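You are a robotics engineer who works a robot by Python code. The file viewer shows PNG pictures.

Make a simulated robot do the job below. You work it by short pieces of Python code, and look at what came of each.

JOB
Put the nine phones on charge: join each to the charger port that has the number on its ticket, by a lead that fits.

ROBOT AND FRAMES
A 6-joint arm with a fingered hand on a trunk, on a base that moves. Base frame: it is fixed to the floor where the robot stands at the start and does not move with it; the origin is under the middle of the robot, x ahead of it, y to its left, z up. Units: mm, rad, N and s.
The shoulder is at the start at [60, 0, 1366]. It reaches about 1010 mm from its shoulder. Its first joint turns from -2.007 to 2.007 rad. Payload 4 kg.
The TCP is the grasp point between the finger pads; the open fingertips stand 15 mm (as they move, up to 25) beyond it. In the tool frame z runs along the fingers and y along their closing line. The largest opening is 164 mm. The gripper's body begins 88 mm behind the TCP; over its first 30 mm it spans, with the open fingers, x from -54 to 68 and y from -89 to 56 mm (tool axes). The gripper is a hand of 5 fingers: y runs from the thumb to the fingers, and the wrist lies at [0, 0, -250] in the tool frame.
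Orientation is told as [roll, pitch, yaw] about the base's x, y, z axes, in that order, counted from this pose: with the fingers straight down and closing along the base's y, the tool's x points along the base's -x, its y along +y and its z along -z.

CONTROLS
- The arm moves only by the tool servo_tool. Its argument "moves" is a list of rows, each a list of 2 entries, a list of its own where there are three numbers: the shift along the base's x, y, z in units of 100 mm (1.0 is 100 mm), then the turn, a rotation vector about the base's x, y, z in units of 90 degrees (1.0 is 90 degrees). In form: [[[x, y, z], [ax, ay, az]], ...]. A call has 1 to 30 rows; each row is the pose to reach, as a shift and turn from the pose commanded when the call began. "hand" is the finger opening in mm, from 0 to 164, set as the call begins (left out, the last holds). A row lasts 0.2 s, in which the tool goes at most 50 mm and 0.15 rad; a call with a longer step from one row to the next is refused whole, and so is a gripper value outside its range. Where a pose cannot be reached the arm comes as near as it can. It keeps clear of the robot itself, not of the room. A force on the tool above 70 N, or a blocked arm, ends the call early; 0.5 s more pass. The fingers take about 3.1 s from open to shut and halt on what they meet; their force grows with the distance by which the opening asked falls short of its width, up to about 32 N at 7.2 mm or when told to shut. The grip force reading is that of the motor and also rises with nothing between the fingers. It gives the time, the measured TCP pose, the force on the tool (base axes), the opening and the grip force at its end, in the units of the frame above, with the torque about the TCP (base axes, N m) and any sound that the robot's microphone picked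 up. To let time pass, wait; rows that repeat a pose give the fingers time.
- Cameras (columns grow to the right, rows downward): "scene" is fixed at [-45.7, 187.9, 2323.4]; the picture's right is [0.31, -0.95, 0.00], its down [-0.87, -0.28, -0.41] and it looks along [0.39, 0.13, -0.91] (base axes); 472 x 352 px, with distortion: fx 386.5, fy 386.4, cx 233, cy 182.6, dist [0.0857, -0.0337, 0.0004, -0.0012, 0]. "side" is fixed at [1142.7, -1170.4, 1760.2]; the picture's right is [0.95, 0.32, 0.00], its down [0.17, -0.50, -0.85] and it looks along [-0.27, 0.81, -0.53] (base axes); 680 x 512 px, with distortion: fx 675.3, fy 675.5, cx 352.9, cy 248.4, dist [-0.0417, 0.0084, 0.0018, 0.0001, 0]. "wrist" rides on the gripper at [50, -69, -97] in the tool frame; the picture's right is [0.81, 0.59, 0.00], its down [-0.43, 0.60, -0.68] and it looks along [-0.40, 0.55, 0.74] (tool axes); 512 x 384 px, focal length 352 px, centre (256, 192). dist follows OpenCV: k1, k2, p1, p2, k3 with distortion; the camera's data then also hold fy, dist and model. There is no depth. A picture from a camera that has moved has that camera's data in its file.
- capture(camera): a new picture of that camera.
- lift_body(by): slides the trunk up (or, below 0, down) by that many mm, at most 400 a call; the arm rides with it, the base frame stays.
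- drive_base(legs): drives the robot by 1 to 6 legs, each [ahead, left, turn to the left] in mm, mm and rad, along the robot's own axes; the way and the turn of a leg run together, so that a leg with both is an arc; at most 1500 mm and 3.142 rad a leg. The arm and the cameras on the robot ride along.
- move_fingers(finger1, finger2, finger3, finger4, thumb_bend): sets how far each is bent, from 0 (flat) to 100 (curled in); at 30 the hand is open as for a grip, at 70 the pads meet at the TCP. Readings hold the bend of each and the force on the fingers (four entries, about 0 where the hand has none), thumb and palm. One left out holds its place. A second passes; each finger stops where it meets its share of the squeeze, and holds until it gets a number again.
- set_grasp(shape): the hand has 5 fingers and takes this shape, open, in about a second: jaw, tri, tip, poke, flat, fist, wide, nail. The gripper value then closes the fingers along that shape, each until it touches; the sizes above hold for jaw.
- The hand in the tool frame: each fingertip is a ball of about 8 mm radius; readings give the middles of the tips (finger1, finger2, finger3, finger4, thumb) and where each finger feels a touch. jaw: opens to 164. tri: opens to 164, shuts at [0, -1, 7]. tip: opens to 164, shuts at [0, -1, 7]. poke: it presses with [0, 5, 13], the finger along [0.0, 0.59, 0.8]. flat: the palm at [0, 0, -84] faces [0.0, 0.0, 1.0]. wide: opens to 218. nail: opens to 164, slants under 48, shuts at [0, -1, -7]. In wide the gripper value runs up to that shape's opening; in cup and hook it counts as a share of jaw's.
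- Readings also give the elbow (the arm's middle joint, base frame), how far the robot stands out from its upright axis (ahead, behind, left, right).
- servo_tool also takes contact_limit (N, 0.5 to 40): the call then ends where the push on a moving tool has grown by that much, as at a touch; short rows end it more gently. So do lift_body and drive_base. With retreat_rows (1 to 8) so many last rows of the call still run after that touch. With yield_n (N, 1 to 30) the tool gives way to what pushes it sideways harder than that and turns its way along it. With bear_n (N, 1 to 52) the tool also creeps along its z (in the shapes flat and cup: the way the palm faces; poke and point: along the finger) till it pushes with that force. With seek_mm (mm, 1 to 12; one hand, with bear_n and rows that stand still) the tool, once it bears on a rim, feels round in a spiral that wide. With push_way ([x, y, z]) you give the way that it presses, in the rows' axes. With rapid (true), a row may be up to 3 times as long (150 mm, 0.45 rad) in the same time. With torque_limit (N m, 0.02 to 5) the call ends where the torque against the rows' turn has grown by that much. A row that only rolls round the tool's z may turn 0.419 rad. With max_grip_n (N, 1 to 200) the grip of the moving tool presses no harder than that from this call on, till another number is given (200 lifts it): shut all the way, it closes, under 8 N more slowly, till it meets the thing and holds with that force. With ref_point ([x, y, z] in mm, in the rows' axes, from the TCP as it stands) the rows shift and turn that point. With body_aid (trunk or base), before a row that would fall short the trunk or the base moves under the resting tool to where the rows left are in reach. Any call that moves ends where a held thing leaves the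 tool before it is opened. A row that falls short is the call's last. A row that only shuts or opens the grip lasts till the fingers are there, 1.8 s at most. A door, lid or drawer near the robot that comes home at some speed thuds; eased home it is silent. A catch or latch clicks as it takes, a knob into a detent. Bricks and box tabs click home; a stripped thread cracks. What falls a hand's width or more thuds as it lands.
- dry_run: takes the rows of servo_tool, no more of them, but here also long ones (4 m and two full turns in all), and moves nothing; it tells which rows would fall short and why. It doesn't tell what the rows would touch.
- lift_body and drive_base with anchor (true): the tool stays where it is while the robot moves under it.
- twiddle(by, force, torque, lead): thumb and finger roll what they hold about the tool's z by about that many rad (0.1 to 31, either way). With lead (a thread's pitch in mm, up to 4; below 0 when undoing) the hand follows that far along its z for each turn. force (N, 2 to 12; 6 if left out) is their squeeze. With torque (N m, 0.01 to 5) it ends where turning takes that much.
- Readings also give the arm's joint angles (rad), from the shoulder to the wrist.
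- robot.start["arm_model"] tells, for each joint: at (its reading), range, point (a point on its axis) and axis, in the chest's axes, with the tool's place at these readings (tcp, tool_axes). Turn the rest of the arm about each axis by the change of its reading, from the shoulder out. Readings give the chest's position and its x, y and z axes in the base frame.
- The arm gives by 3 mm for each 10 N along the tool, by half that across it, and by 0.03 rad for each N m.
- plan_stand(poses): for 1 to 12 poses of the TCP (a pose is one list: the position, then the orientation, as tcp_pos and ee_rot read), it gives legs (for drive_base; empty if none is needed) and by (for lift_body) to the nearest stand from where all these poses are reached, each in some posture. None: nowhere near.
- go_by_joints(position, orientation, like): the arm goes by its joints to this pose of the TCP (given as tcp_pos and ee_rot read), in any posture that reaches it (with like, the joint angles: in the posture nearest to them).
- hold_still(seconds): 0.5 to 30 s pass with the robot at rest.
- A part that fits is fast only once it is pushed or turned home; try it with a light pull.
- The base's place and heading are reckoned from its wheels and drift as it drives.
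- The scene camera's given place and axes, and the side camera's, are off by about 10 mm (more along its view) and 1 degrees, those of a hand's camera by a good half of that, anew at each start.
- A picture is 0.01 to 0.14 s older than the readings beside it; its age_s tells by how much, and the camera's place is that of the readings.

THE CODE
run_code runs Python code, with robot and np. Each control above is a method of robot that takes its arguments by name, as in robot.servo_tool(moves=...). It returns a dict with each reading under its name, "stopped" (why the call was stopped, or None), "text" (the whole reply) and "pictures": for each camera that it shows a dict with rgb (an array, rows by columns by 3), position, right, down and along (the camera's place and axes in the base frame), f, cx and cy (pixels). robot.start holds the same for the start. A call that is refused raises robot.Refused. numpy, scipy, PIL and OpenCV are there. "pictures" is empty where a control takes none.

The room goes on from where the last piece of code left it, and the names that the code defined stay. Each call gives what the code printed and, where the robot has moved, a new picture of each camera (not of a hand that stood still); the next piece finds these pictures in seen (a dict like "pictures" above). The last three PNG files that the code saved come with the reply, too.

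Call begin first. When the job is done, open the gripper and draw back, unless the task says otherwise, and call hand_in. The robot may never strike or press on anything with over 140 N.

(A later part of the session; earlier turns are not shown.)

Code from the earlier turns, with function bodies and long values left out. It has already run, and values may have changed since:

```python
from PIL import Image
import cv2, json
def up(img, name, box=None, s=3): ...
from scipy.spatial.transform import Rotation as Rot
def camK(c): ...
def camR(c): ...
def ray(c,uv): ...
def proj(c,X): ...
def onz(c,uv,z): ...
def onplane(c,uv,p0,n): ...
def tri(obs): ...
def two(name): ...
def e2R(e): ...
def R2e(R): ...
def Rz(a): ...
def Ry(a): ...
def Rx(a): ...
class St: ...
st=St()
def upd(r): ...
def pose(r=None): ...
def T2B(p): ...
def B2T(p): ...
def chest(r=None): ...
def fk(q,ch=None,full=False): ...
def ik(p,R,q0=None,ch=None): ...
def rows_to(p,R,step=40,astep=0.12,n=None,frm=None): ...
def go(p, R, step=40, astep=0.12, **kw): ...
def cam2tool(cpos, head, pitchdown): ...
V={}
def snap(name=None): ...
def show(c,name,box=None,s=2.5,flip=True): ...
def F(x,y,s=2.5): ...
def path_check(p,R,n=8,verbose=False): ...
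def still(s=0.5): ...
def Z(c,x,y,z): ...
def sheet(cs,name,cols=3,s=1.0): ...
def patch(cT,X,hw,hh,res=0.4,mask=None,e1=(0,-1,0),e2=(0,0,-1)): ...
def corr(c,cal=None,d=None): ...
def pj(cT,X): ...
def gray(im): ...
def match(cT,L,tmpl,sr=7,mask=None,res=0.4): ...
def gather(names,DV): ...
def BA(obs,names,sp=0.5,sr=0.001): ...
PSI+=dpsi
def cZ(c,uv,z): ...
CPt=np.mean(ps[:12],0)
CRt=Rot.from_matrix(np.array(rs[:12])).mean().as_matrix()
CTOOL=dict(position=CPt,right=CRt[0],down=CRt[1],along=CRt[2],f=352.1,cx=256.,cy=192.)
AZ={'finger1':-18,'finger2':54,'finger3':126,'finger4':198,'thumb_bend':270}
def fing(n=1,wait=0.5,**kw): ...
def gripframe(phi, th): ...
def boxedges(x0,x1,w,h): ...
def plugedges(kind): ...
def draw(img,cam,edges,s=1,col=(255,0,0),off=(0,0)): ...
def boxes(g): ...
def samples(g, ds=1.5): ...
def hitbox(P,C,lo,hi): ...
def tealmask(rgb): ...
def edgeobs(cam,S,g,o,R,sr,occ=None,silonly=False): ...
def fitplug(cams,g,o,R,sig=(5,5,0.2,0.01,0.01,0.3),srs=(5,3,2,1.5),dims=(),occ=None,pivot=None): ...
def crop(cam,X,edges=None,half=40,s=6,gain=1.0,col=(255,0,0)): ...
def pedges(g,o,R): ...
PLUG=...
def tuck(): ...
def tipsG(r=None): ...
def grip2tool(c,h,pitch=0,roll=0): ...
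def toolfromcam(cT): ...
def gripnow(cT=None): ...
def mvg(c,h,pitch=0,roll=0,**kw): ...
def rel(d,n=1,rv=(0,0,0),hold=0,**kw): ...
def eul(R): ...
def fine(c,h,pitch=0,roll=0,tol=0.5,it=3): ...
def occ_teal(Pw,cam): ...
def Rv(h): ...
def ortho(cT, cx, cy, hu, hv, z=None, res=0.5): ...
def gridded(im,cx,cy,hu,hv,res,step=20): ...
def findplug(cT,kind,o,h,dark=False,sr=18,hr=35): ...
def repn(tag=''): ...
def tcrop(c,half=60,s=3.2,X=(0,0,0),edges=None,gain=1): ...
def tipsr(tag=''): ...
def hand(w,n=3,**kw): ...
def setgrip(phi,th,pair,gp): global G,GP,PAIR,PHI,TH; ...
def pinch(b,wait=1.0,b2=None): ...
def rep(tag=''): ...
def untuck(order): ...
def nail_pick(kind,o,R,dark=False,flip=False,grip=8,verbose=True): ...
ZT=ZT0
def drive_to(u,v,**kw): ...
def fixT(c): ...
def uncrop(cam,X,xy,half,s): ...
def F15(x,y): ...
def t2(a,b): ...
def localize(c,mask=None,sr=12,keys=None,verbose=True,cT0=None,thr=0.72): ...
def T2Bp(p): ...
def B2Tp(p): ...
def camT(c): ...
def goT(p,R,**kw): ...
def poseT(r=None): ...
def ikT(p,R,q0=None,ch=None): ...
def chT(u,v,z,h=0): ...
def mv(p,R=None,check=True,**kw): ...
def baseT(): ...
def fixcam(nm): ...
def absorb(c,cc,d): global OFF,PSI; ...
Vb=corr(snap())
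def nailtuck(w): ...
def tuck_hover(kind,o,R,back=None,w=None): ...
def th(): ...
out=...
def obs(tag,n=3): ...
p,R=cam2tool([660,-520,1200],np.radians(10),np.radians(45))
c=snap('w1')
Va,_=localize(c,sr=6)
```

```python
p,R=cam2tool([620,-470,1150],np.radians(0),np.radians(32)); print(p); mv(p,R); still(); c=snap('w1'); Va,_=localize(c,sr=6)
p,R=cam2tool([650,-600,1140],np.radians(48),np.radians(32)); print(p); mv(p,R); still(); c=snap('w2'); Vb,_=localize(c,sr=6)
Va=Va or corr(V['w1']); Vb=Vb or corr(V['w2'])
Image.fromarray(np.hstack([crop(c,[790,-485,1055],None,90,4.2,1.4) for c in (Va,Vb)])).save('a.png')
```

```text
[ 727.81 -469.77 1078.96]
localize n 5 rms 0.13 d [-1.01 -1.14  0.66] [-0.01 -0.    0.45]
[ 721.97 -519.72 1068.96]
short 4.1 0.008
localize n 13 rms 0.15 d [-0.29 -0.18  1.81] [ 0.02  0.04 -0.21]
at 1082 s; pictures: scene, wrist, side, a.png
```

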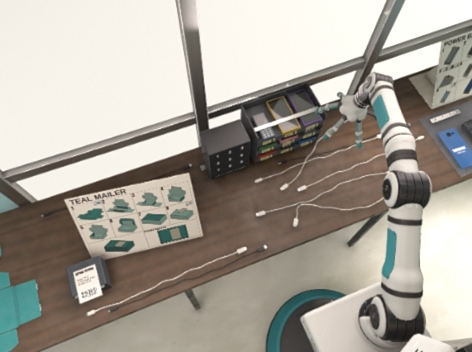

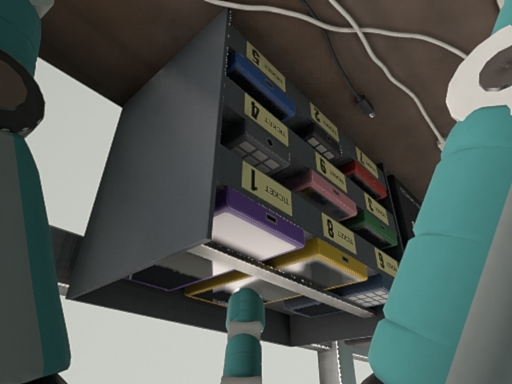

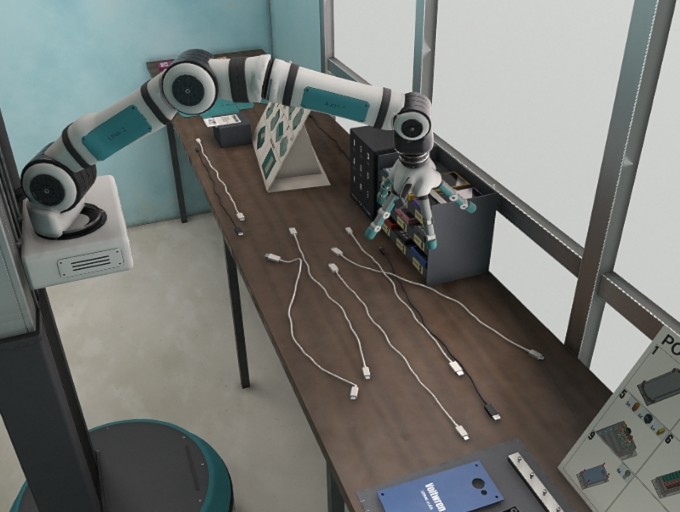

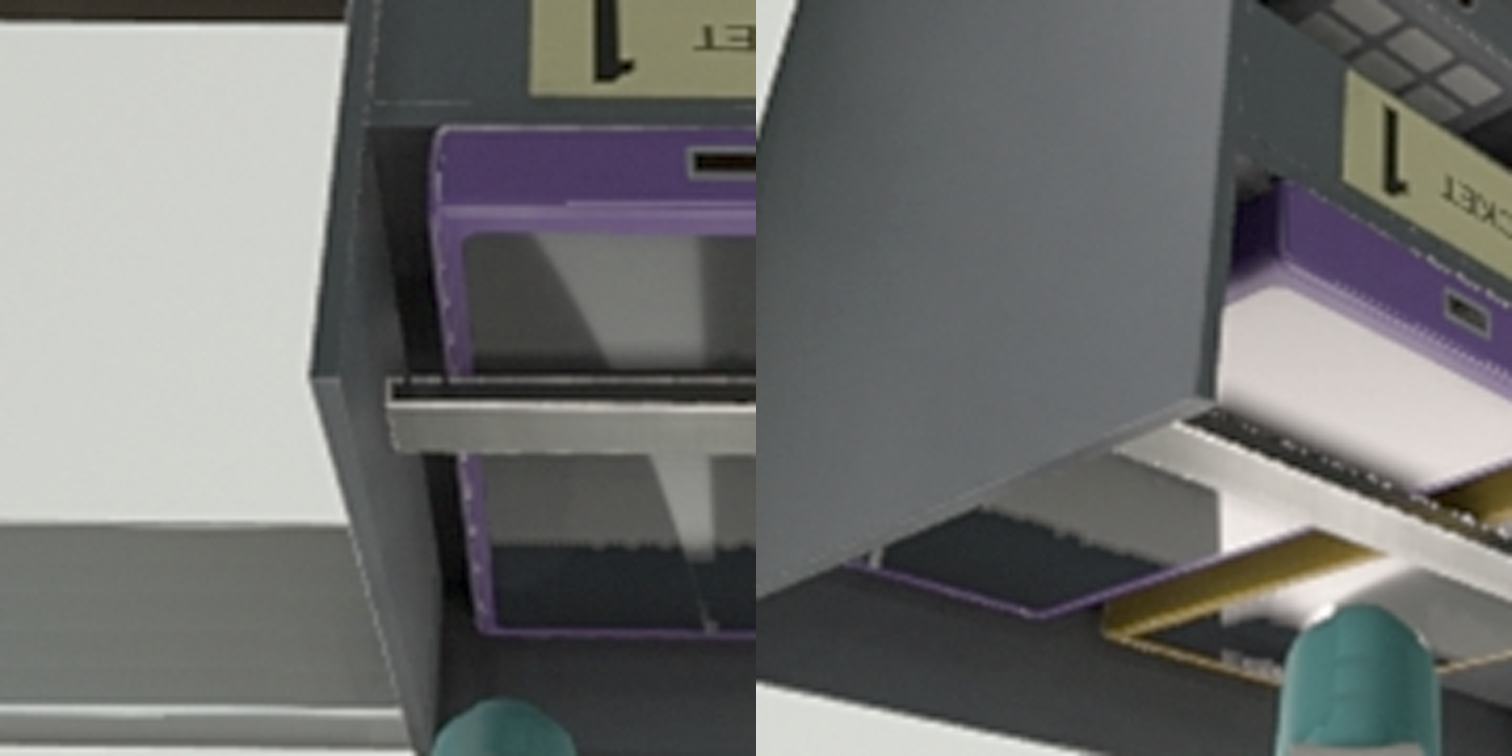

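```python
m_=[790,-485,1055]
def tc(a,b): return tri([(Va,uncrop(Va,m_,a,90,4.2)),(Vb,uncrop(Vb,m_,(b[0]-756,b[1]),90,4.2))])
print('outer',tc((309,378),(1195,396)),'inner',tc((341,379),(1217,403)),'phone top corner',tc((440,207),(1284,262)))
print('outer back',onz(Vb,(67,299),1063),'bar',onz(Va,uncrop(Va,m_,(388,402),90,4.2),1044))
print(tri([(Vb,(67,299)),(V['s1']['cT'],F(968,38))]))
```

```text
outer (array([ 769.97, -491.21, 1065.58]), [0.2, 0.2]) inner (array([ 770.26, -487.46, 1065.3 ]), [0.3, 0.3]) phone top corner (array([ 770.94, -477.  , 1039.76]), [0.0, 0.0])
outer back [ 950.11 -485.77 1063.  ] bar [ 816.71 -487.16 1044.  ]
(array([ 936.6 , -490.62, 1065.74]), [0.7, 0.7])
at 1082 s; pictures: none, as the robot has not moved
```

```python
RAIL=np.array([770.,-489.3,1065.4])
def finger_pts(r,z):
    def f(x):
        a,b=x; P1=np.array([47-54*np.sin(a),-95+54*np.cos(a)]); P2=P1+33*np.array([-np.sin(a+b),np.cos(a+b)]); P3=P2+24*np.array([-np.sin(a+1.5*b),np.cos(a+1.5*b)]); return P1,P2,P3
    d=np.hypot(r-47,z+95); bs=np.linspace(0,2,201); L=np.hypot(33*np.sin(bs)+24*np.sin(1.5*bs),54+33*np.cos(bs)+24*np.cos(1.5*bs)); b=bs[np.argmin(np.abs(L-d))]
    a=np.arctan2(47-r,z+95)-np.arctan2(33*np.sin(b)+24*np.sin(1.5*b),54+33*np.cos(b)+24*np.cos(1.5*b)); return f((a,b))
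def handspheres(tips=None):
    tips=np.array(st.r['fingertips'] if tips is None else tips); S_=[];nm=[]
    for i,(k,a) in enumerate(AZ.items()):
        e=np.array([np.cos(np.radians(a)),np.sin(np.radians(a))]); r=tips[i,:2]@e; P1,P2,P3=finger_pts(r,tips[i,2]); ch=[np.array([47,-95.]),P1,P2,np.array([r,tips[i,2]])]
        for j in range(3):
            for t in np.linspace(0,1,5)[1:]:
                q=ch[j]*(1-t)+ch[j+1]*t; S_.append([*(e*q[0]),q[1],8. if j==2 and t>0.3 else 9.5]); nm.append(f'{k}.{j}')
        for z in(-100,-120): S_.append([*(e*40),z,16]); nm.append('palm')
    for z in(-140,-170,-200): S_.append([0,0,z,42]); nm.append('wristneck')
    S_.append([0,0,-250,62]); nm.append('wrist')
    S_.append([*(CPt-CRt[2]*8),22]); nm.append('cam'); S_.append([40,-50,-125,14]); nm.append('cam')
    return np.array(S_),nm
OBS={'table':([385,-1700,826],[930,1590,ZT]),'rack':([769,-491,800],[937,-200,1040]),'wallR':([770,-491.3,800],[937,-487.3,1065.5]),'wallL':([770,-204,800],[937,-200,1065.5]),'bar':([815,-490,1030],[830,-200,1045]),
'rackback':([930,-491,800],[937,-200,1065.5]),'charger':([769,-167.5,800],[872,-4,1066]),'window':([938,-2000,0],[1100,2000,2500]),
'sign':([585,85,800],[815,530,990]),'signtop':([650,85,800],[770,530,1120]),'printer':([450,490,800],[610,620,915]),'pbsign':([725,-1500,800],[915,-1045,1125])}
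def clearance(p,R,HS=None,skip=(),arm=None):
    S_,nm=HS or handspheres(); P_=p+S_[:,:3]@R.T; rad=S_[:,3]
    if arm is not None:
        fa=np.array([arm[0]*(1-t)+arm[1]*t for t in np.linspace(0.1,1,8)]); P_=np.r_[P_,fa]; rad=np.r_[rad,[55]*8]; nm=nm+['forearm']*8
    best=(1e9,'','')
    for k,(lo,hi) in OBS.items():
        if k in skip: continue
        q=np.maximum(np.array(lo)-P_,P_-np.array(hi)); dd=np.linalg.norm(np.maximum(q,0),axis=1)+np.minimum(q.max(1),0)-rad; i=dd.argmin()
        if dd[i]<best[0]: best=(round(float(dd[i]),1),k,nm[i])
    return best
def mv(p,R=None,check=True,margin=2,skip=(),**kw):
    R=poseT()[1] if R is None else R; p=np.array(p,float)
    if check:
        w,mj,q=path_check(T2Bp(p),Rz(PSI)@R)
        if w>1.5 or mj>0.8: raise RuntimeError(f'unreachable {w:.1f} {mj:.2f} {q}')
        p0,R1=poseT(); rv=Rot.from_matrix(R@R1.T).as_rotvec(); HS=handspheres(); n=int(max(np.linalg.norm(p-p0)/8,np.linalg.norm(rv)/0.05))+2
        c0=clearance(p0,R1,HS,skip)[0]
        cl=min(clearance(p0+(p-p0)*t,Rot.from_rotvec(rv*t).as_matrix()@R1,HS,skip) for t in np.linspace(0,1,n)[1:])
        if cl[0]<min(margin,c0-1.5): raise RuntimeError(f'clearance {cl}')
    return goT(p,R,**kw)
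print(clearance(*poseT()))
NAILTIPS=[[112,-36.4,-10.5],[7.7,11.2,-8],[-7.5,11.2,-8],[-112,-36,-10.5],[0,-13.5,-8]]; HSN=handspheres(NAILTIPS)
GPN=np.array([0,-1.2,-8.])
def Rrail(th,phi=180,h=0): return Rz(np.radians(h))@gripframe(phi,th).T
for chz in (1100,1250,1400):
  print('chest',chz); q=np.array([0.2,0.7,0,1.3,0,1.0,-1.5])
  for th in (0,20,40,60,70,80,90):
    R=Rrail(th); p=RAIL+[11,0,3.4]-R@GPN; q,e=ikT(p,R,q,chT(baseT()[0],baseT()[1],chz)); print(th,clearance(p,R,HSN),clearance(p,R,HSN,('wallR',)),q,round(e,1))
```

```text
(33.5, 'wallR', 'finger3.2')
chest 1100
0 (2.6, 'wallR', 'finger3.2') (20.8, 'rack', 'finger2.2') [ 0.25  0.97  0.    0.63 -0.    1.41 -1.82] 47.4
20 (2.2, 'wallR', 'finger2.2') (18.1, 'rack', 'finger2.2') [ 0.28  0.84  0.    0.86  0.1   1.11 -1.88] 0.0
40 (2.2, 'wallR', 'finger2.2') (14.0, 'rack', 'finger2.2') [ 0.31  0.61  0.    1.34  0.38  0.55 -2.14] 0.0
60 (2.2, 'wallR', 'finger2.2') (7.1, 'rack', 'finger2.1') [ 0.33  0.55  0.    1.55  1.27  0.28 -3.  ] 21.9
70 (2.2, 'wallR', 'finger2.2') (3.3, 'rack', 'finger2.1') [ 0.32  0.56  0.    1.51  1.3   0.27 -3.  ] 68.0
80 (0.2, 'rack', 'finger2.1') (0.2, 'rack', 'finger2.1') [ 0.32  0.57  0.    1.47  1.34  0.27 -3.  ] 114.0
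90 (-3.8, 'rack', 'finger2.1') (-3.8, 'rack', 'finger2.1') [ 0.32  0.59  0.    1.42  1.37  0.27 -3.  ] 159.9
chest 1250
0 (2.6, 'wallR', 'finger3.2') (20.8, 'rack', 'finger2.2') [ 0.25  1.27  0.    0.42 -0.    1.41 -1.82] 15.5
20 (2.2, 'wallR', 'finger2.2') (18.1, 'rack', 'finger2.2') [ 0.28  0.95  0.    1.04  0.13  0.82 -1.92] 0.0
40 (2.2, 'wallR', 'finger2.2') (14.0, 'rack', 'finger2.2') [ 0.31  0.8   0.    1.42  0.69  0.31 -2.48] 0.0
60 (2.2, 'wallR', 'finger2.2') (7.1, 'rack', 'finger2.1') [ 0.31  0.8   0.    1.44  1.26  0.24 -3.  ] 66.1
70 (2.2, 'wallR', 'finger2.2') (3.3, 'rack', 'finger2.1') [ 0.31  0.82  0.    1.38  1.29  0.24 -3.  ] 112.3
80 (0.2, 'rack', 'finger2.1') (0.2, 'rack', 'finger2.1') [ 0.31  0.85  0.    1.32  1.32  0.25 -3.  ] 158.2
90 (-3.8, 'rack', 'finger2.1') (-3.8, 'rack', 'finger2.1') [ 0.32  0.89  0.    1.24  1.36  0.27 -3.  ] 203.9
chest 1400
0 (2.6, 'wallR', 'finger3.2') (20.8, 'rack', 'finger2.2') [ 0.25  1.58  0.    0.21 -0.    1.33 -1.82] 14.2
20 (2.2, 'wallR', 'finger2.2') (18.1, 'rack', 'finger2.2') [ 0.28  1.69  0.    0.03  0.11  1.18 -1.89] 44.7
40 (2.2, 'wallR', 'finger2.2') (14.0, 'rack', 'finger2.2') [ 0.33  1.74  0.    0.03  0.31  0.91 -2.06] 100.0
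60 (2.2, 'wallR', 'finger2.2') (7.1, 'rack', 'finger2.1') [ 0.4   1.87  0.    0.03  0.99  0.61 -2.73] 137.6
70 (2.2, 'wallR', 'finger2.2') (3.3, 'rack', 'finger2.1') [ 0.41  1.91  0.    0.03  1.3   0.57 -3.  ] 145.1
80 (0.2, 'rack', 'finger2.1') (0.2, 'rack', 'finger2.1') [ 0.4   1.9   0.    0.03  1.36  0.55 -3.  ] 163.9
90 (-3.8, 'rack', 'finger2.1') (-3.8, 'rack', 'finger2.1') [ 0.4   1.89  0.    0.03  1.41  0.54 -3.  ] 192.5
at 1082 s; pictures: none, as the robot has not moved
```

```python
mv([620,-480,1100],Rv(130))
r=drive_to(20,-489); r=upd(robot.drive_base(legs=[[0,0,float(-np.radians(baseT()[2]))]])); print(baseT())
def trunk(z):
    dz=z-st.r['chest position'][2]
    if abs(dz)>15:
        r=upd(robot.lift_body(by=float(dz),anchor=True))
        if r['stopped']: print('trunk',r['stopped'])
trunk(1270)
def reloc(cp=(520,-300,1080),h=15,pd=28):
    p,R=cam2tool(cp,np.radians(h),np.radians(pd)); mv(p,R); still(); c=snap(); cc,d=localize(c,sr=15)
    if cc is not None: absorb(c,cc,d)
    return cc
cc=reloc()
mv([670,-200,935],Rv(100),hand=70); still(1); cT=corr(snap())
o,R,gg,info=findplug(cT,'C',[699,-172],90); print(o,eul(R),info['n'],info['rms'],st.r['joint angles'])
Image.fromarray(crop(cT,o,pedges(gg,o,R),50,4)).save('a.png')
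```

```text
[  17.78 -487.93    0.12]
localize n 13 rms 0.07 d [-1.27  1.95 -0.22] [ 0.01  0.   -0.02]
[ 694.52 -176.39  854.37] [-0.42  0.17 89.06] 82 0.45 [-0.452, 1.018, 0.0, 1.257, -0.009, 0.866, 0.288]
at 1095 s; pictures: scene, wrist, side, a.png
```

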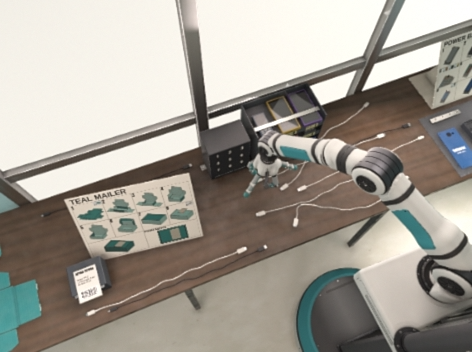

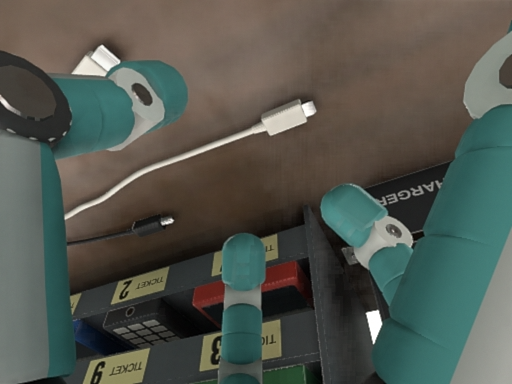

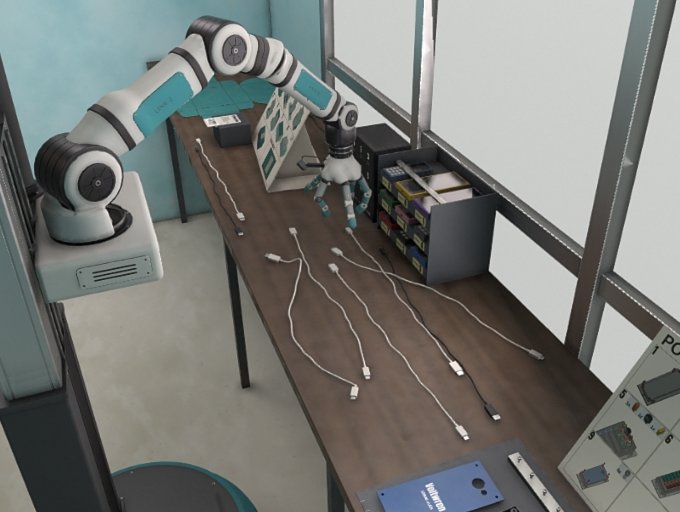

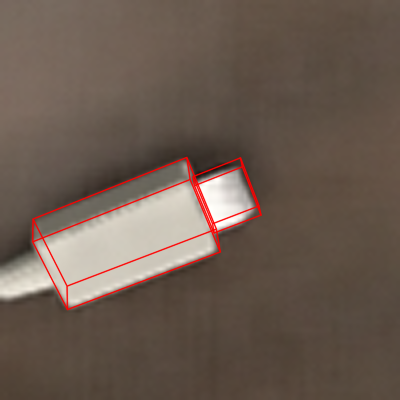

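```python
import inspect
for nm in ['scene','side']:
    r=robot.capture(camera=nm); up(r['pictures'][nm]['rgb'],nm+'.png',s=2)
c=snap('w.png')
print(CTOOL, HSN.shape if hasattr(HSN,'shape') else type(HSN))
```

```text
{'position': array([ 57.8 , -67.99, -99.35]), 'right': array([0.81, 0.58, 0.01]), 'down': array([-0.42,  0.61, -0.67]), 'along': array([-0.4 ,  0.54,  0.74]), 'f': 352.1, 'cx': 256.0, 'cy': 192.0} <class 'tuple'>
at 1095 s; pictures: scene.png, side.png
```

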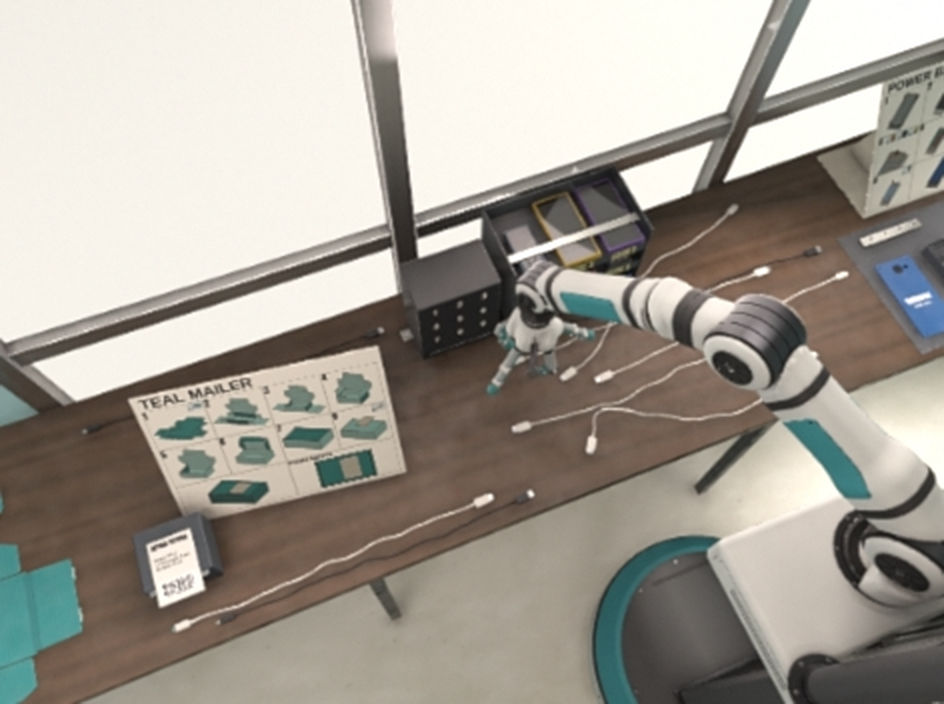

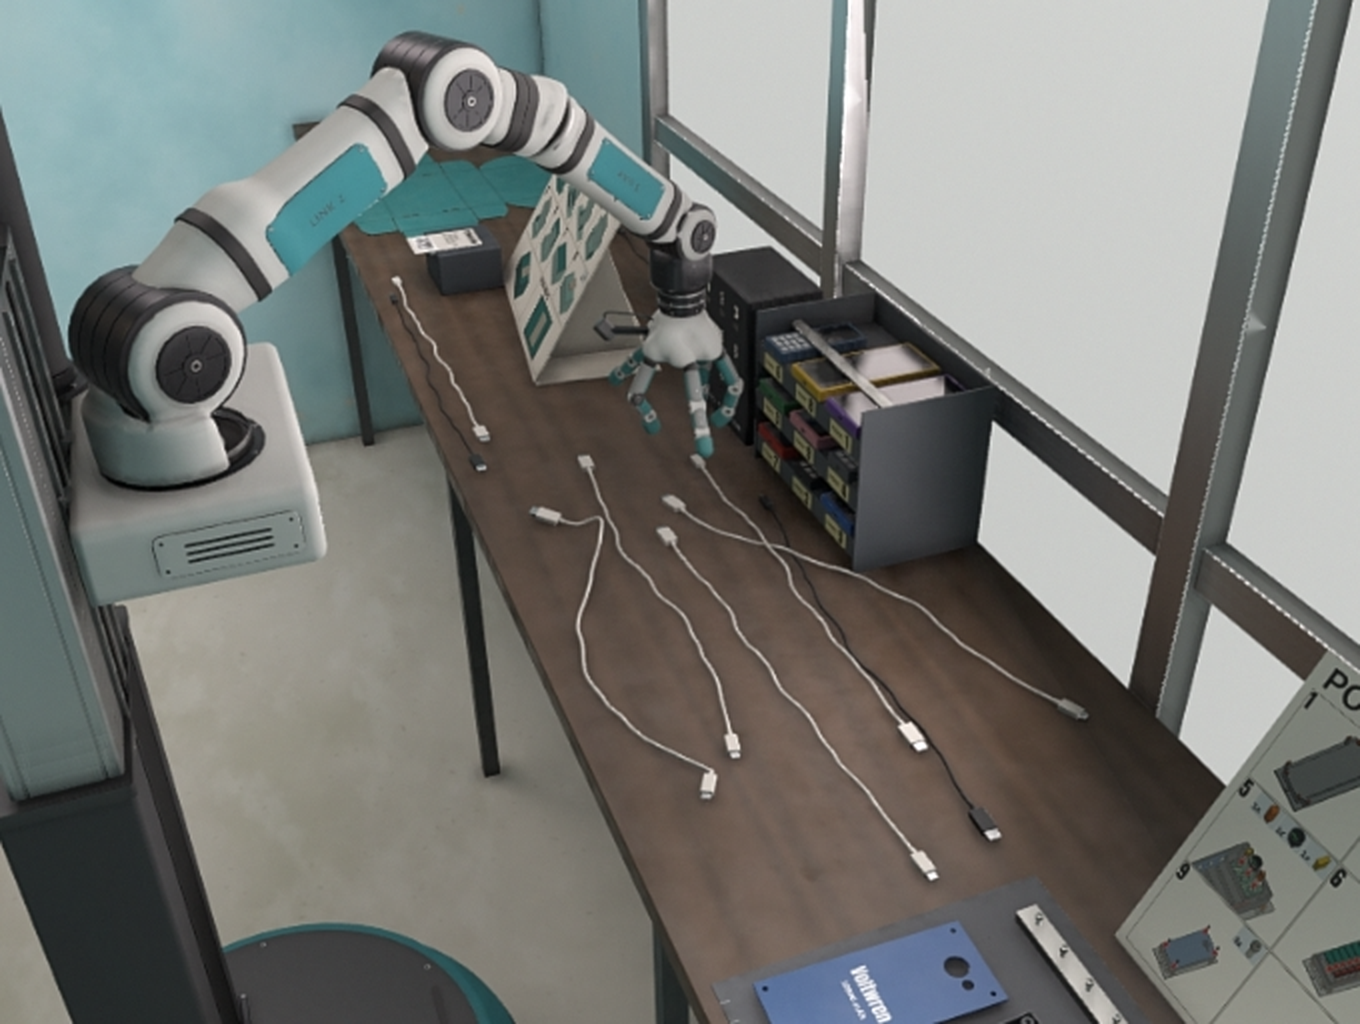

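```python
print(o,eul(R))
ok=nail_pick('C',o,R); print(ok)
c=snap('a.png'); show(c,'a.png',s=2)
```

```text
[ 694.52 -176.39  854.37] [-0.42  0.17 89.06]
picked p [ 694.84 -189.33  873.11] w 11.4 gf 7.8 ff [0.1, 3.8, 4.2, 0.0, 8.1, 0.0] F [-0.23  0.06 -0.22] tips [7.9, 10.4, -7.3] [-9.0, 10.4, -8.7] [-0.1, -13.2, -6.3] [[7.4, 4.3, -4.1], [-7.6, 3.4, -4.0], [0.1, -8.1, -6.8]] 
True
at 1107 s; pictures: scene, wrist, side, a.png
```

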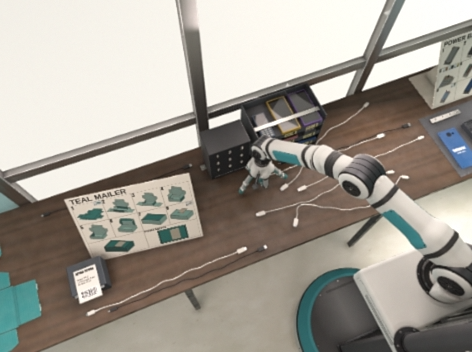

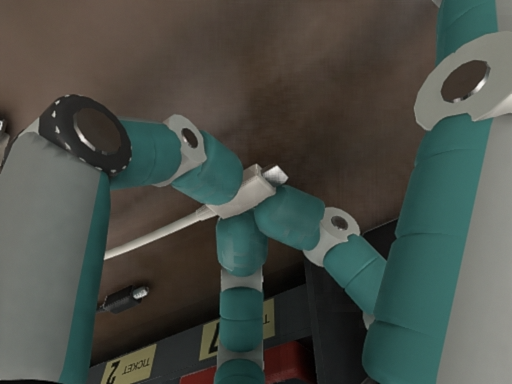

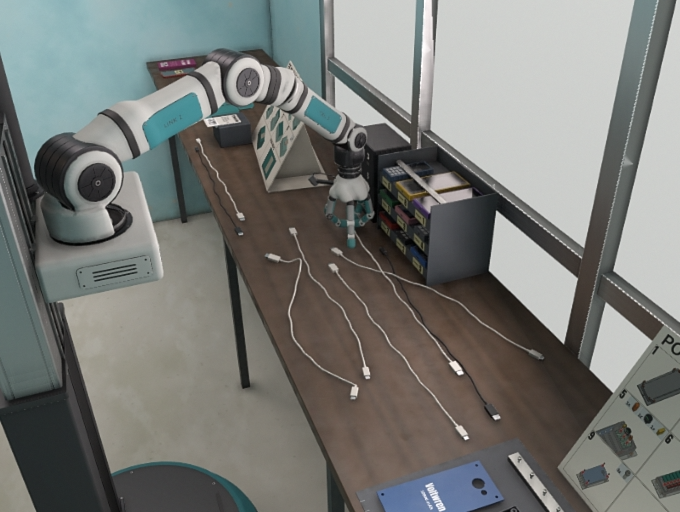

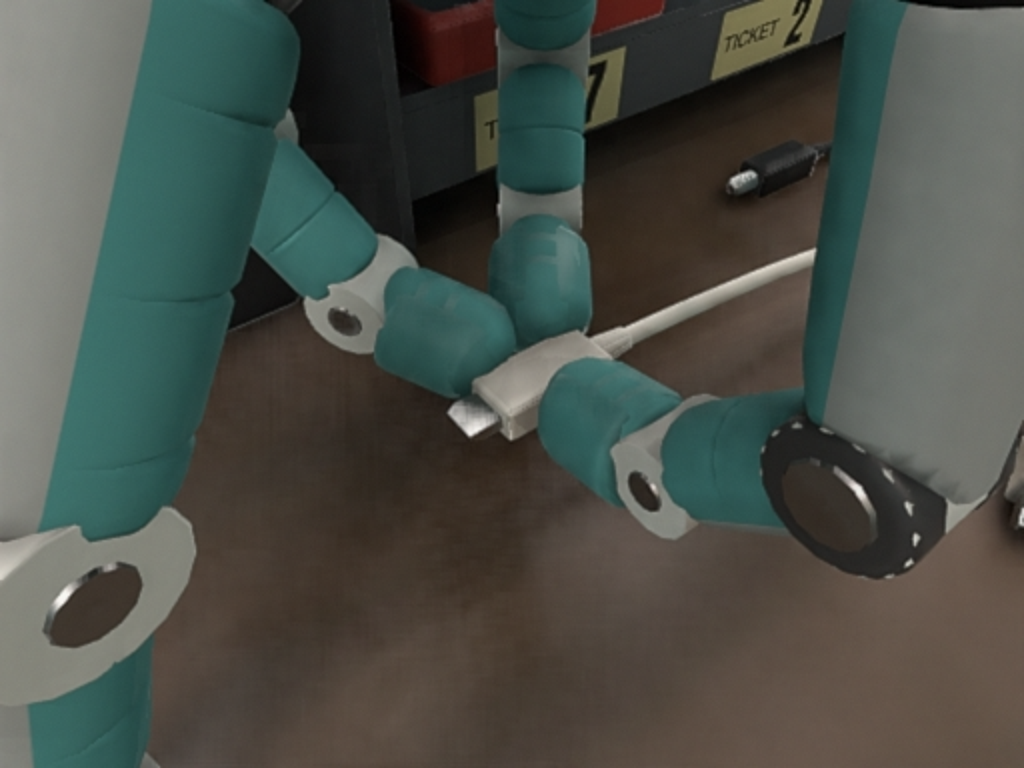

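```python
def inhand(kind,o0,R0_,c=None,sig=(3,1,3,0.1,0.15,0.08),srs=(8,5,3,2,1.5),name=None,piv=None):
    c=c or snap(); ct=CTOOL|{'rgb':c['rgb']}; g=PLUG[kind]
    o2,R2,gg,info=fitplug([ct],g,o0,R0_,sig=sig,srs=srs,occ=occ_teal,pivot=[-g['L']/2,0,0] if piv is None else piv)
    im=tcrop(c,60,6,X=o2-R2[:,0]*8,edges=pedges(g,o2,R2),gain=1.0 if kind!='B' else 1.6)
    if name: Image.fromarray(im).rotate(180).save(name)
    return o2,R2,info,im
oh,Rh,info,im=inhand('C',[12,-1.2,-3.5],gripframe(0,0),c,name='ih.png')
print(oh,eul(Rh@gripframe(0,0).T),info['n'],info['rms'])
mv([660,-260,960],Rv(89)); mv([640,-420,1100],Rv(60)); mv([700,-489,1110],Rv(0)); still()
repn(); print(st.r['joint angles'])
```

```text
[13.02 -0.4  -2.73] [ 3.05 -4.7   0.46] 32 0.66
 p [ 699.86 -488.92 1109.41] w 11.0 gf 8.4 ff [0.1, 4.5, 3.8, 0.0, 9.0, 0.0] F [-0.22 -0.18 -0.33] tips [7.9, 10.4, -7.3] [-8.0, 10.5, -6.8] [-0.2, -13.7, -8.0] [[8.8, 4.0, -4.8], [-8.6, 4.1, -3.9], [0.1, -8.4, -6.9]] 
[0.007, 0.66, 0.0, 1.414, 0.003, 1.068, 1.567]
at 1114 s; pictures: scene, wrist, side, ih.png
```

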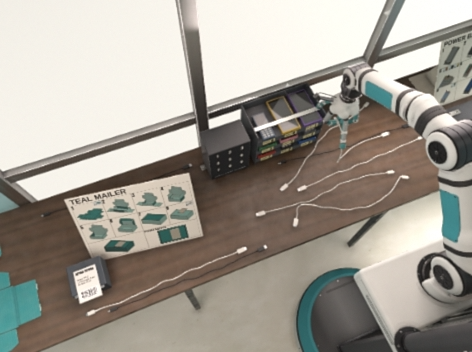

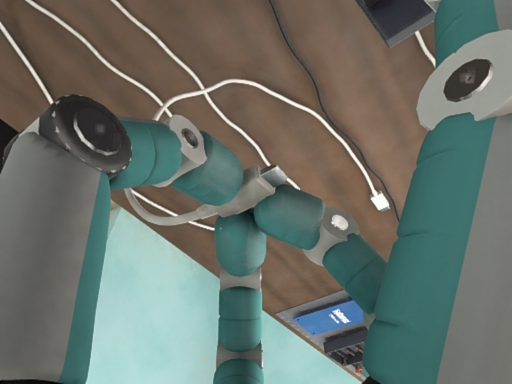

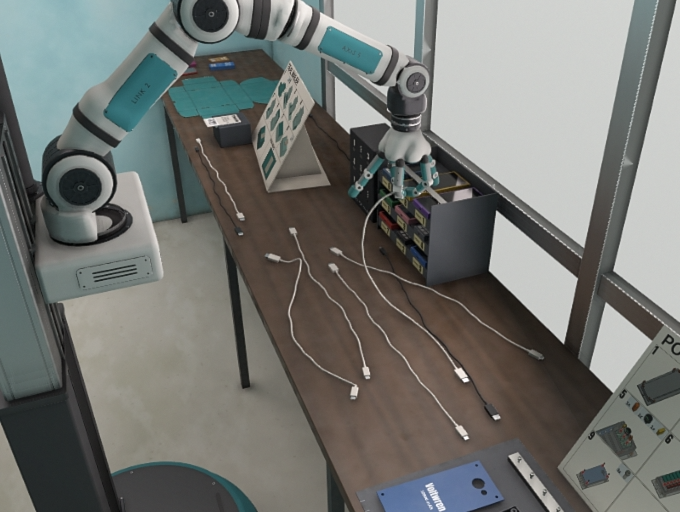

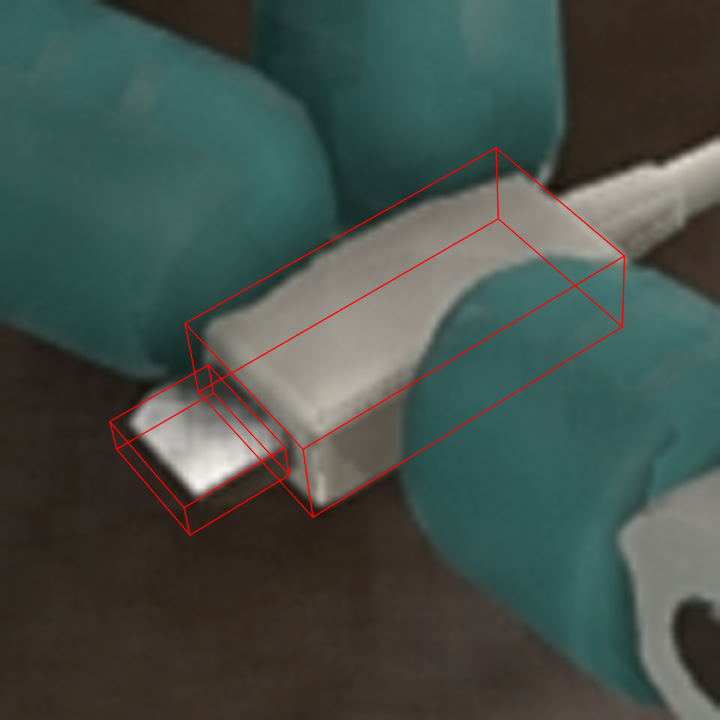

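```python
def railedges():
    a=RAIL; return [(a+[0,s,0],a+[80,s,0]) for s in(-2,2)]+[(a+[0,-2,0],a+[0,2,0])]+[(a+[0,s,0],a+[0,s,-60]) for s in(-2,2)]
pin=np.array([0,-1.2,-3.5])
P0=RAIL+[11,0,3.2]
mv(P0+[0,0,14]-Rv(0)@pin,Rv(0),skip=('wallR',)); still(0.7)
c=snap(); cT=corr(c); print(toolfromcam(cT)[0],poseT()[0])
oh,Rh,info,im=inhand('C',oh,Rh,c); print(oh,eul(Rh@gripframe(0,0).T),info['n'],info['rms'])
im2=crop(cT,P0+[0,0,5],railedges(),80,5,1.5)
Image.fromarray(np.hstack([cv2.resize(im,(800,800)),im2])).rotate(180).save('ih.png')
```

```text
[ 781.68 -491.51 1080.38] [ 780.3  -490.29 1081.51]
[12.75  0.49 -2.07] [ 6.37 -2.91  3.15] 38 0.55
at 1116 s; pictures: scene, wrist, side, ih.png
```

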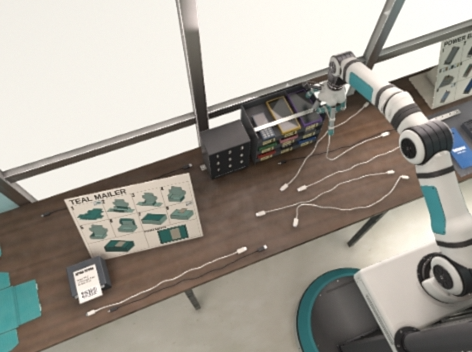

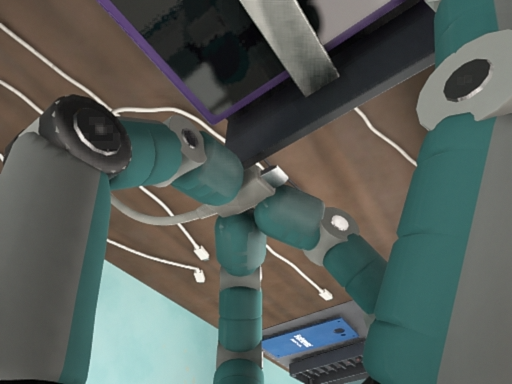

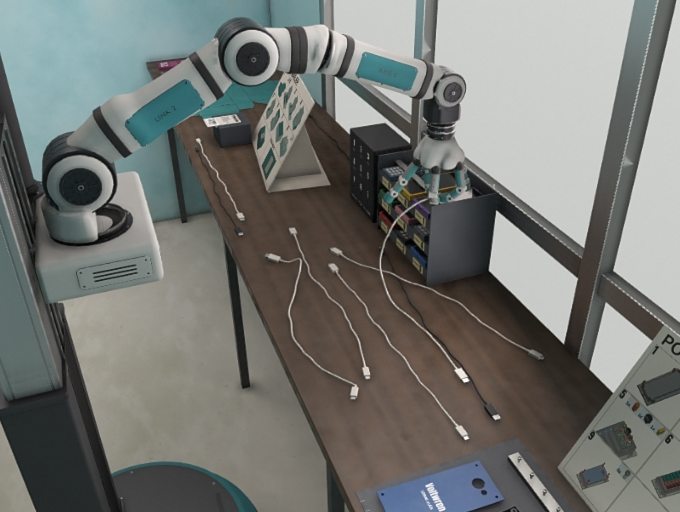

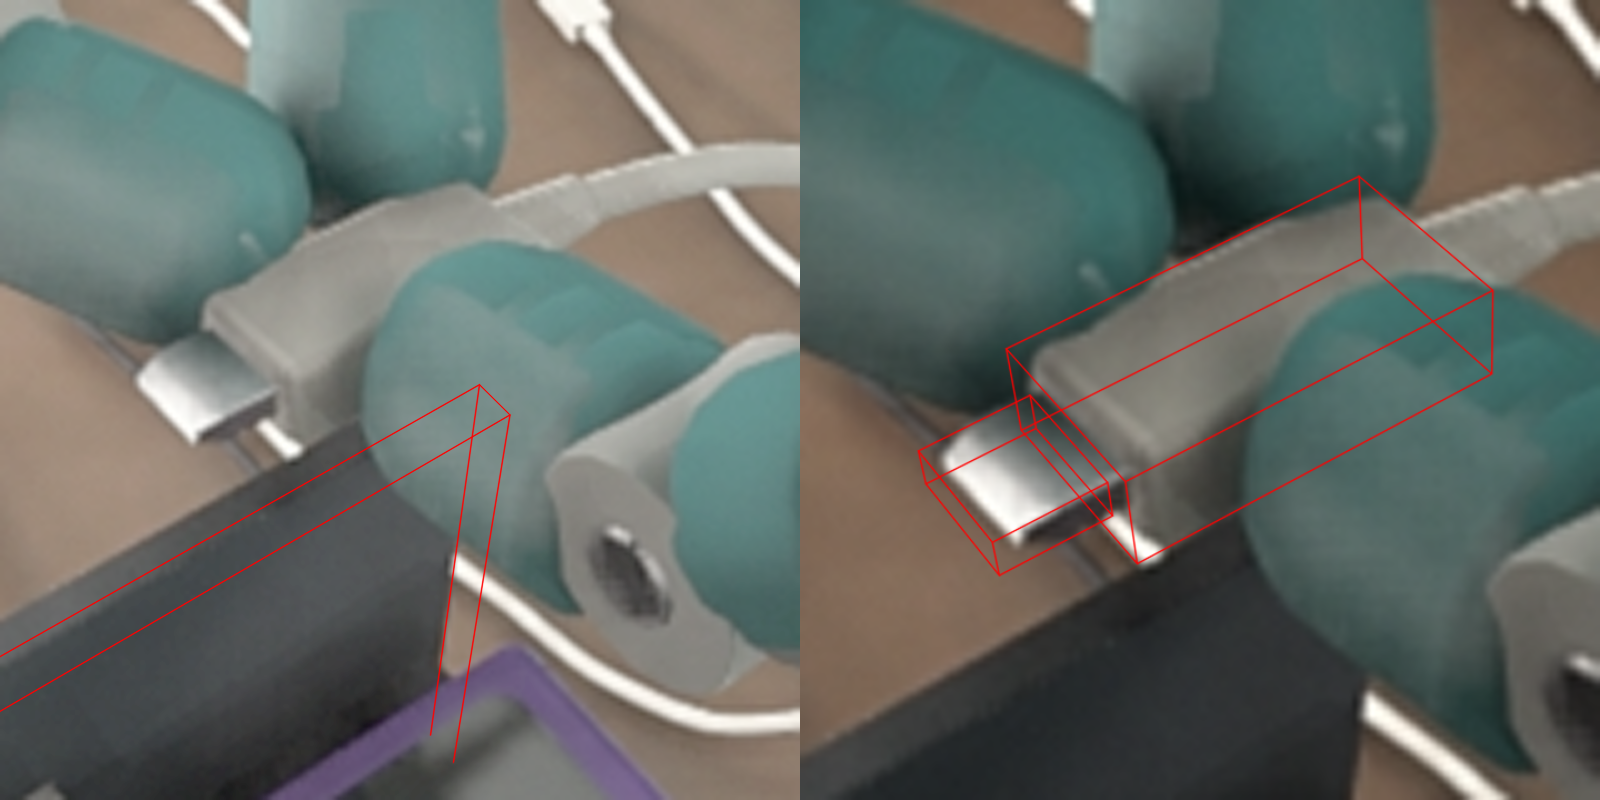

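```python
rel([0,-1,-8],2,hold=2)
for i in range(8):
    rel([0,0,-1],1,hold=3); F=B2T(st.r['mean force']); print(poseT()[0],F,st.r['finger forces'])
    if F[2]>0.8: break
c=snap(); cT=corr(c); print(toolfromcam(cT)[0],poseT()[0])
oh,Rh,info,im=inhand('C',oh,Rh,c); print(oh,eul(Rh@gripframe(0,0).T),info['n'],info['rms'])
im2=crop(cT,P0+[0,0,5],railedges(),80,5,1.5)
Image.fromarray(np.hstack([cv2.resize(im,(800,800)),im2])).rotate(180).save('ih.png')
```

```text
[ 780.2  -491.51 1070.01] [ 0.09 -0.09 -0.42] [0.0, 4.5, 3.9, 0.0, 9.1, 0.1]
[ 779.82 -491.98 1068.21] [ 0.04 -0.03 -0.33] [0.1, 4.4, 4.0, 0.0, 9.0, 0.1]
[ 780.91 -491.44 1067.71] [ 0.22  0.04 -0.22] [0.0, 4.2, 4.0, 0.0, 8.6, 0.0]
[ 780.58 -491.69 1066.21] [-0.07 -0.04 -0.2 ] [0.0, 4.1, 4.0, 0.0, 8.6, 0.0]
[ 780.19 -491.37 1064.91] [ 0.1  -0.15 -0.21] [0.0, 4.1, 4.0, 0.2, 8.6, 0.1]
[ 780.3  -491.72 1064.21] [-0.12  0.07  1.24] [0.1, 4.2, 4.5, 0.0, 9.0, 0.0]
[ 781.07 -491.74 1065.15] [ 780.3  -491.72 1064.21]
[11.74  0.7  -1.53] [  7.69 -10.72   5.64] 33 0.52
at 1122 s; pictures: scene, wrist, side, ih.png
```

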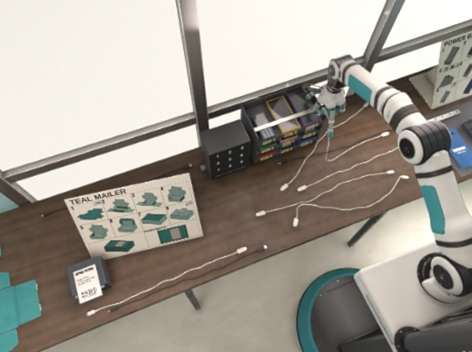

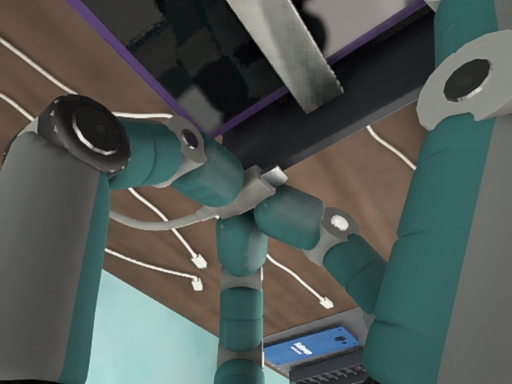

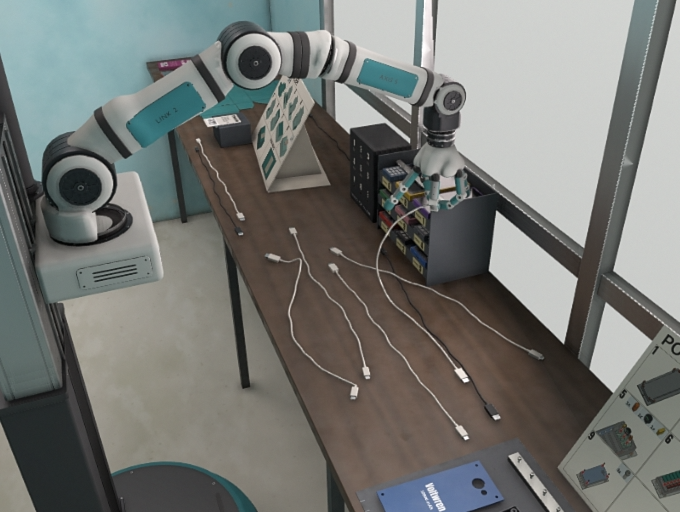

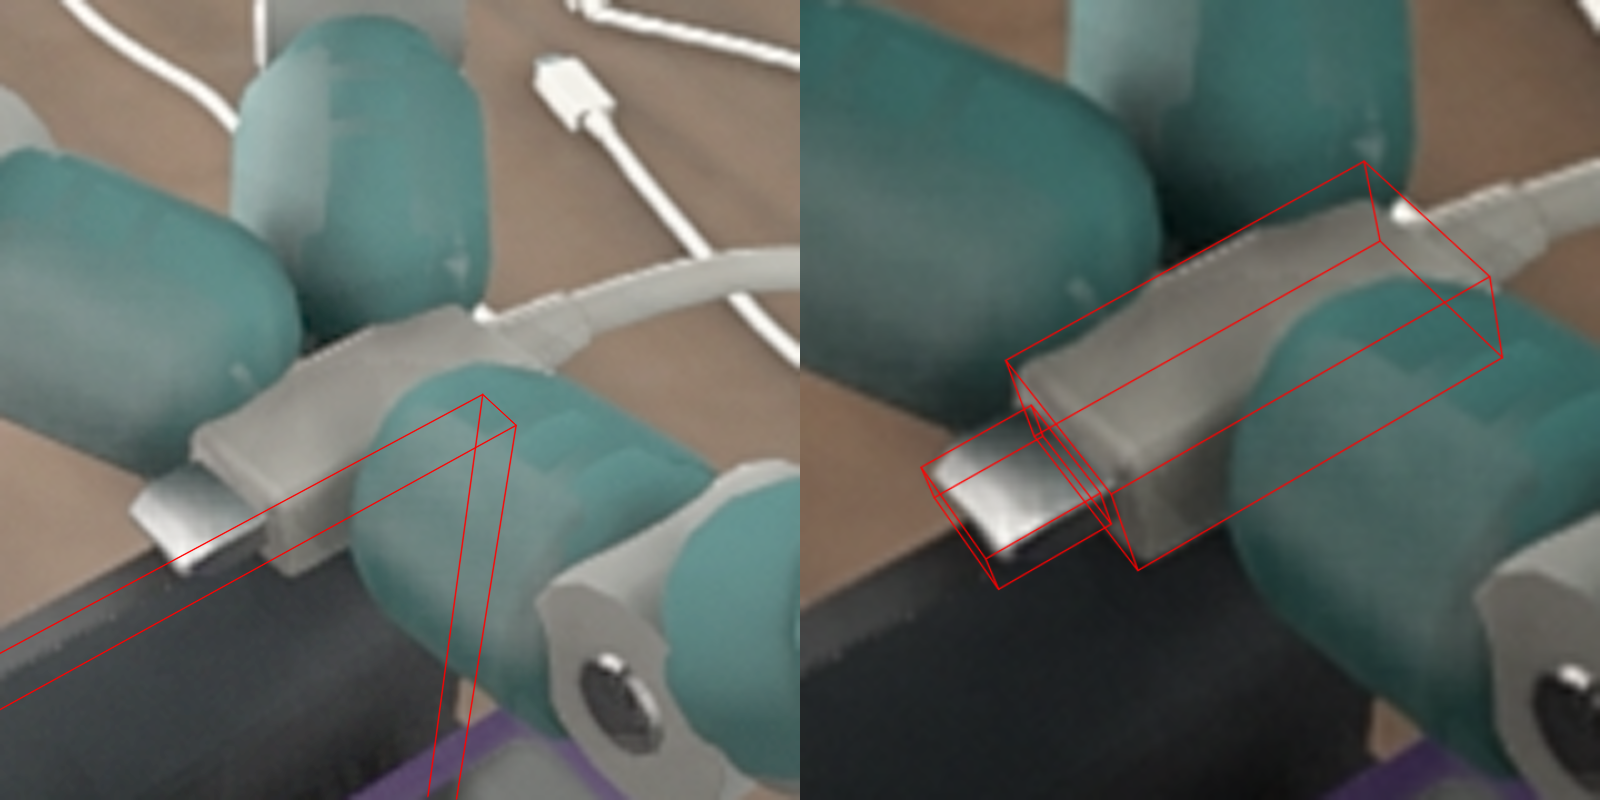

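```python
rel([0,0,0],1,hold=4,max_grip_n=4); repn('low')
for i in range(5):
    rel([0,0,-1],1,hold=3); repn(i)
c=snap(); cT=corr(c); print(toolfromcam(cT)[0],poseT()[0])
oh,Rh,info,im=inhand('C',[12,0,-5],gripframe(0,0),c); print(oh,eul(Rh@gripframe(0,0).T),info['n'],info['rms'])
im2=crop(cT,P0+[0,0,5],railedges(),80,5,1.5)
Image.fromarray(np.hstack([cv2.resize(im,(800,800)),im2])).rotate(180).save('ih.png')
```

```text
low p [ 780.5  -491.62 1064.41] w 11.4 gf 4.2 ff [0.0, 2.7, 3.0, 0.1, 5.6, 0.0] F [-0.5   0.35  2.08] tips [7.9, 10.4, -7.3] [-7.2, 11.2, -8.2] [0.0, -14.7, -7.6] [[8.2, 3.9, -4.2], [-7.9, 3.9, -3.8], [-0.6, -7.8, -6.9]] 
0 p [ 780.44 -491.7  1064.31] w 11.6 gf 3.8 ff [0.0, 2.8, 3.0, 0.1, 5.8, 0.0] F [-0.26  0.15  1.84] tips [7.9, 10.4, -7.3] [-7.2, 11.2, -8.2] [0.0, -14.7, -7.6] [[8.5, 3.9, -4.5], [-9.0, 3.7, -4.9], [-0.2, -7.9, -6.2]] 
1 p [ 780.44 -491.7  1064.01] w 11.9 gf 4.5 ff [0.0, 3.1, 3.3, 0.1, 6.1, 0.0] F [-0.07 -0.39  3.84] tips [7.9, 10.4, -7.3] [-7.2, 11.2, -8.2] [0.0, -14.7, -7.6] [[9.2, 4.3, -3.4], [-9.0, 3.6, -4.7], [0.1, -8.2, -6.8]] 
2 p [ 780.78 -491.6  1062.31] w 12.2 gf 4.2 ff [0.0, 2.9, 3.0, 0.0, 5.7, 0.0] F [-0.17  0.13  4.88] tips [7.8, 10.6, -7.9] [-8.1, 10.0, -8.1] [-0.3, -13.5, -8.6] [[8.5, 3.5, -8.1], [-7.8, 4.3, -8.2], [-0.2, -8.2, -8.2]] 
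3 p [ 780.78 -491.6  1062.31] w 12.2 gf 3.7 ff [0.0, 2.8, 2.9, 0.0, 5.7, 0.0] F [-0.45 -0.14  4.43] tips [7.8, 10.6, -7.9] [-8.1, 10.0, -8.1] [-0.3, -13.5, -8.6] [[8.6, 5.2, -8.6], [-8.0, 3.3, -9.3], [0.0, -8.4, -7.4]] 
4 p [ 780.92 -490.16 1062.61] w 12.3 gf 3.9 ff [0.0, 3.2, 2.7, 0.0, 6.4, 0.0] F [-0.32  0.05  5.72] tips [8.4, 10.0, -8.0] [-7.4, 10.7, -8.1] [-0.3, -13.5, -8.6] [[8.4, 4.8, -8.3], [-8.1, 3.0, -7.3], [-0.4, -7.7, -8.2]] 
[ 781.32 -491.6  1062.3 ] [ 780.92 -490.16 1062.61]
[12.19  0.67 -3.59] [ 1.06 -6.41  2.92] 34 0.61
at 1128 s; pictures: scene, wrist, side, ih.png
```

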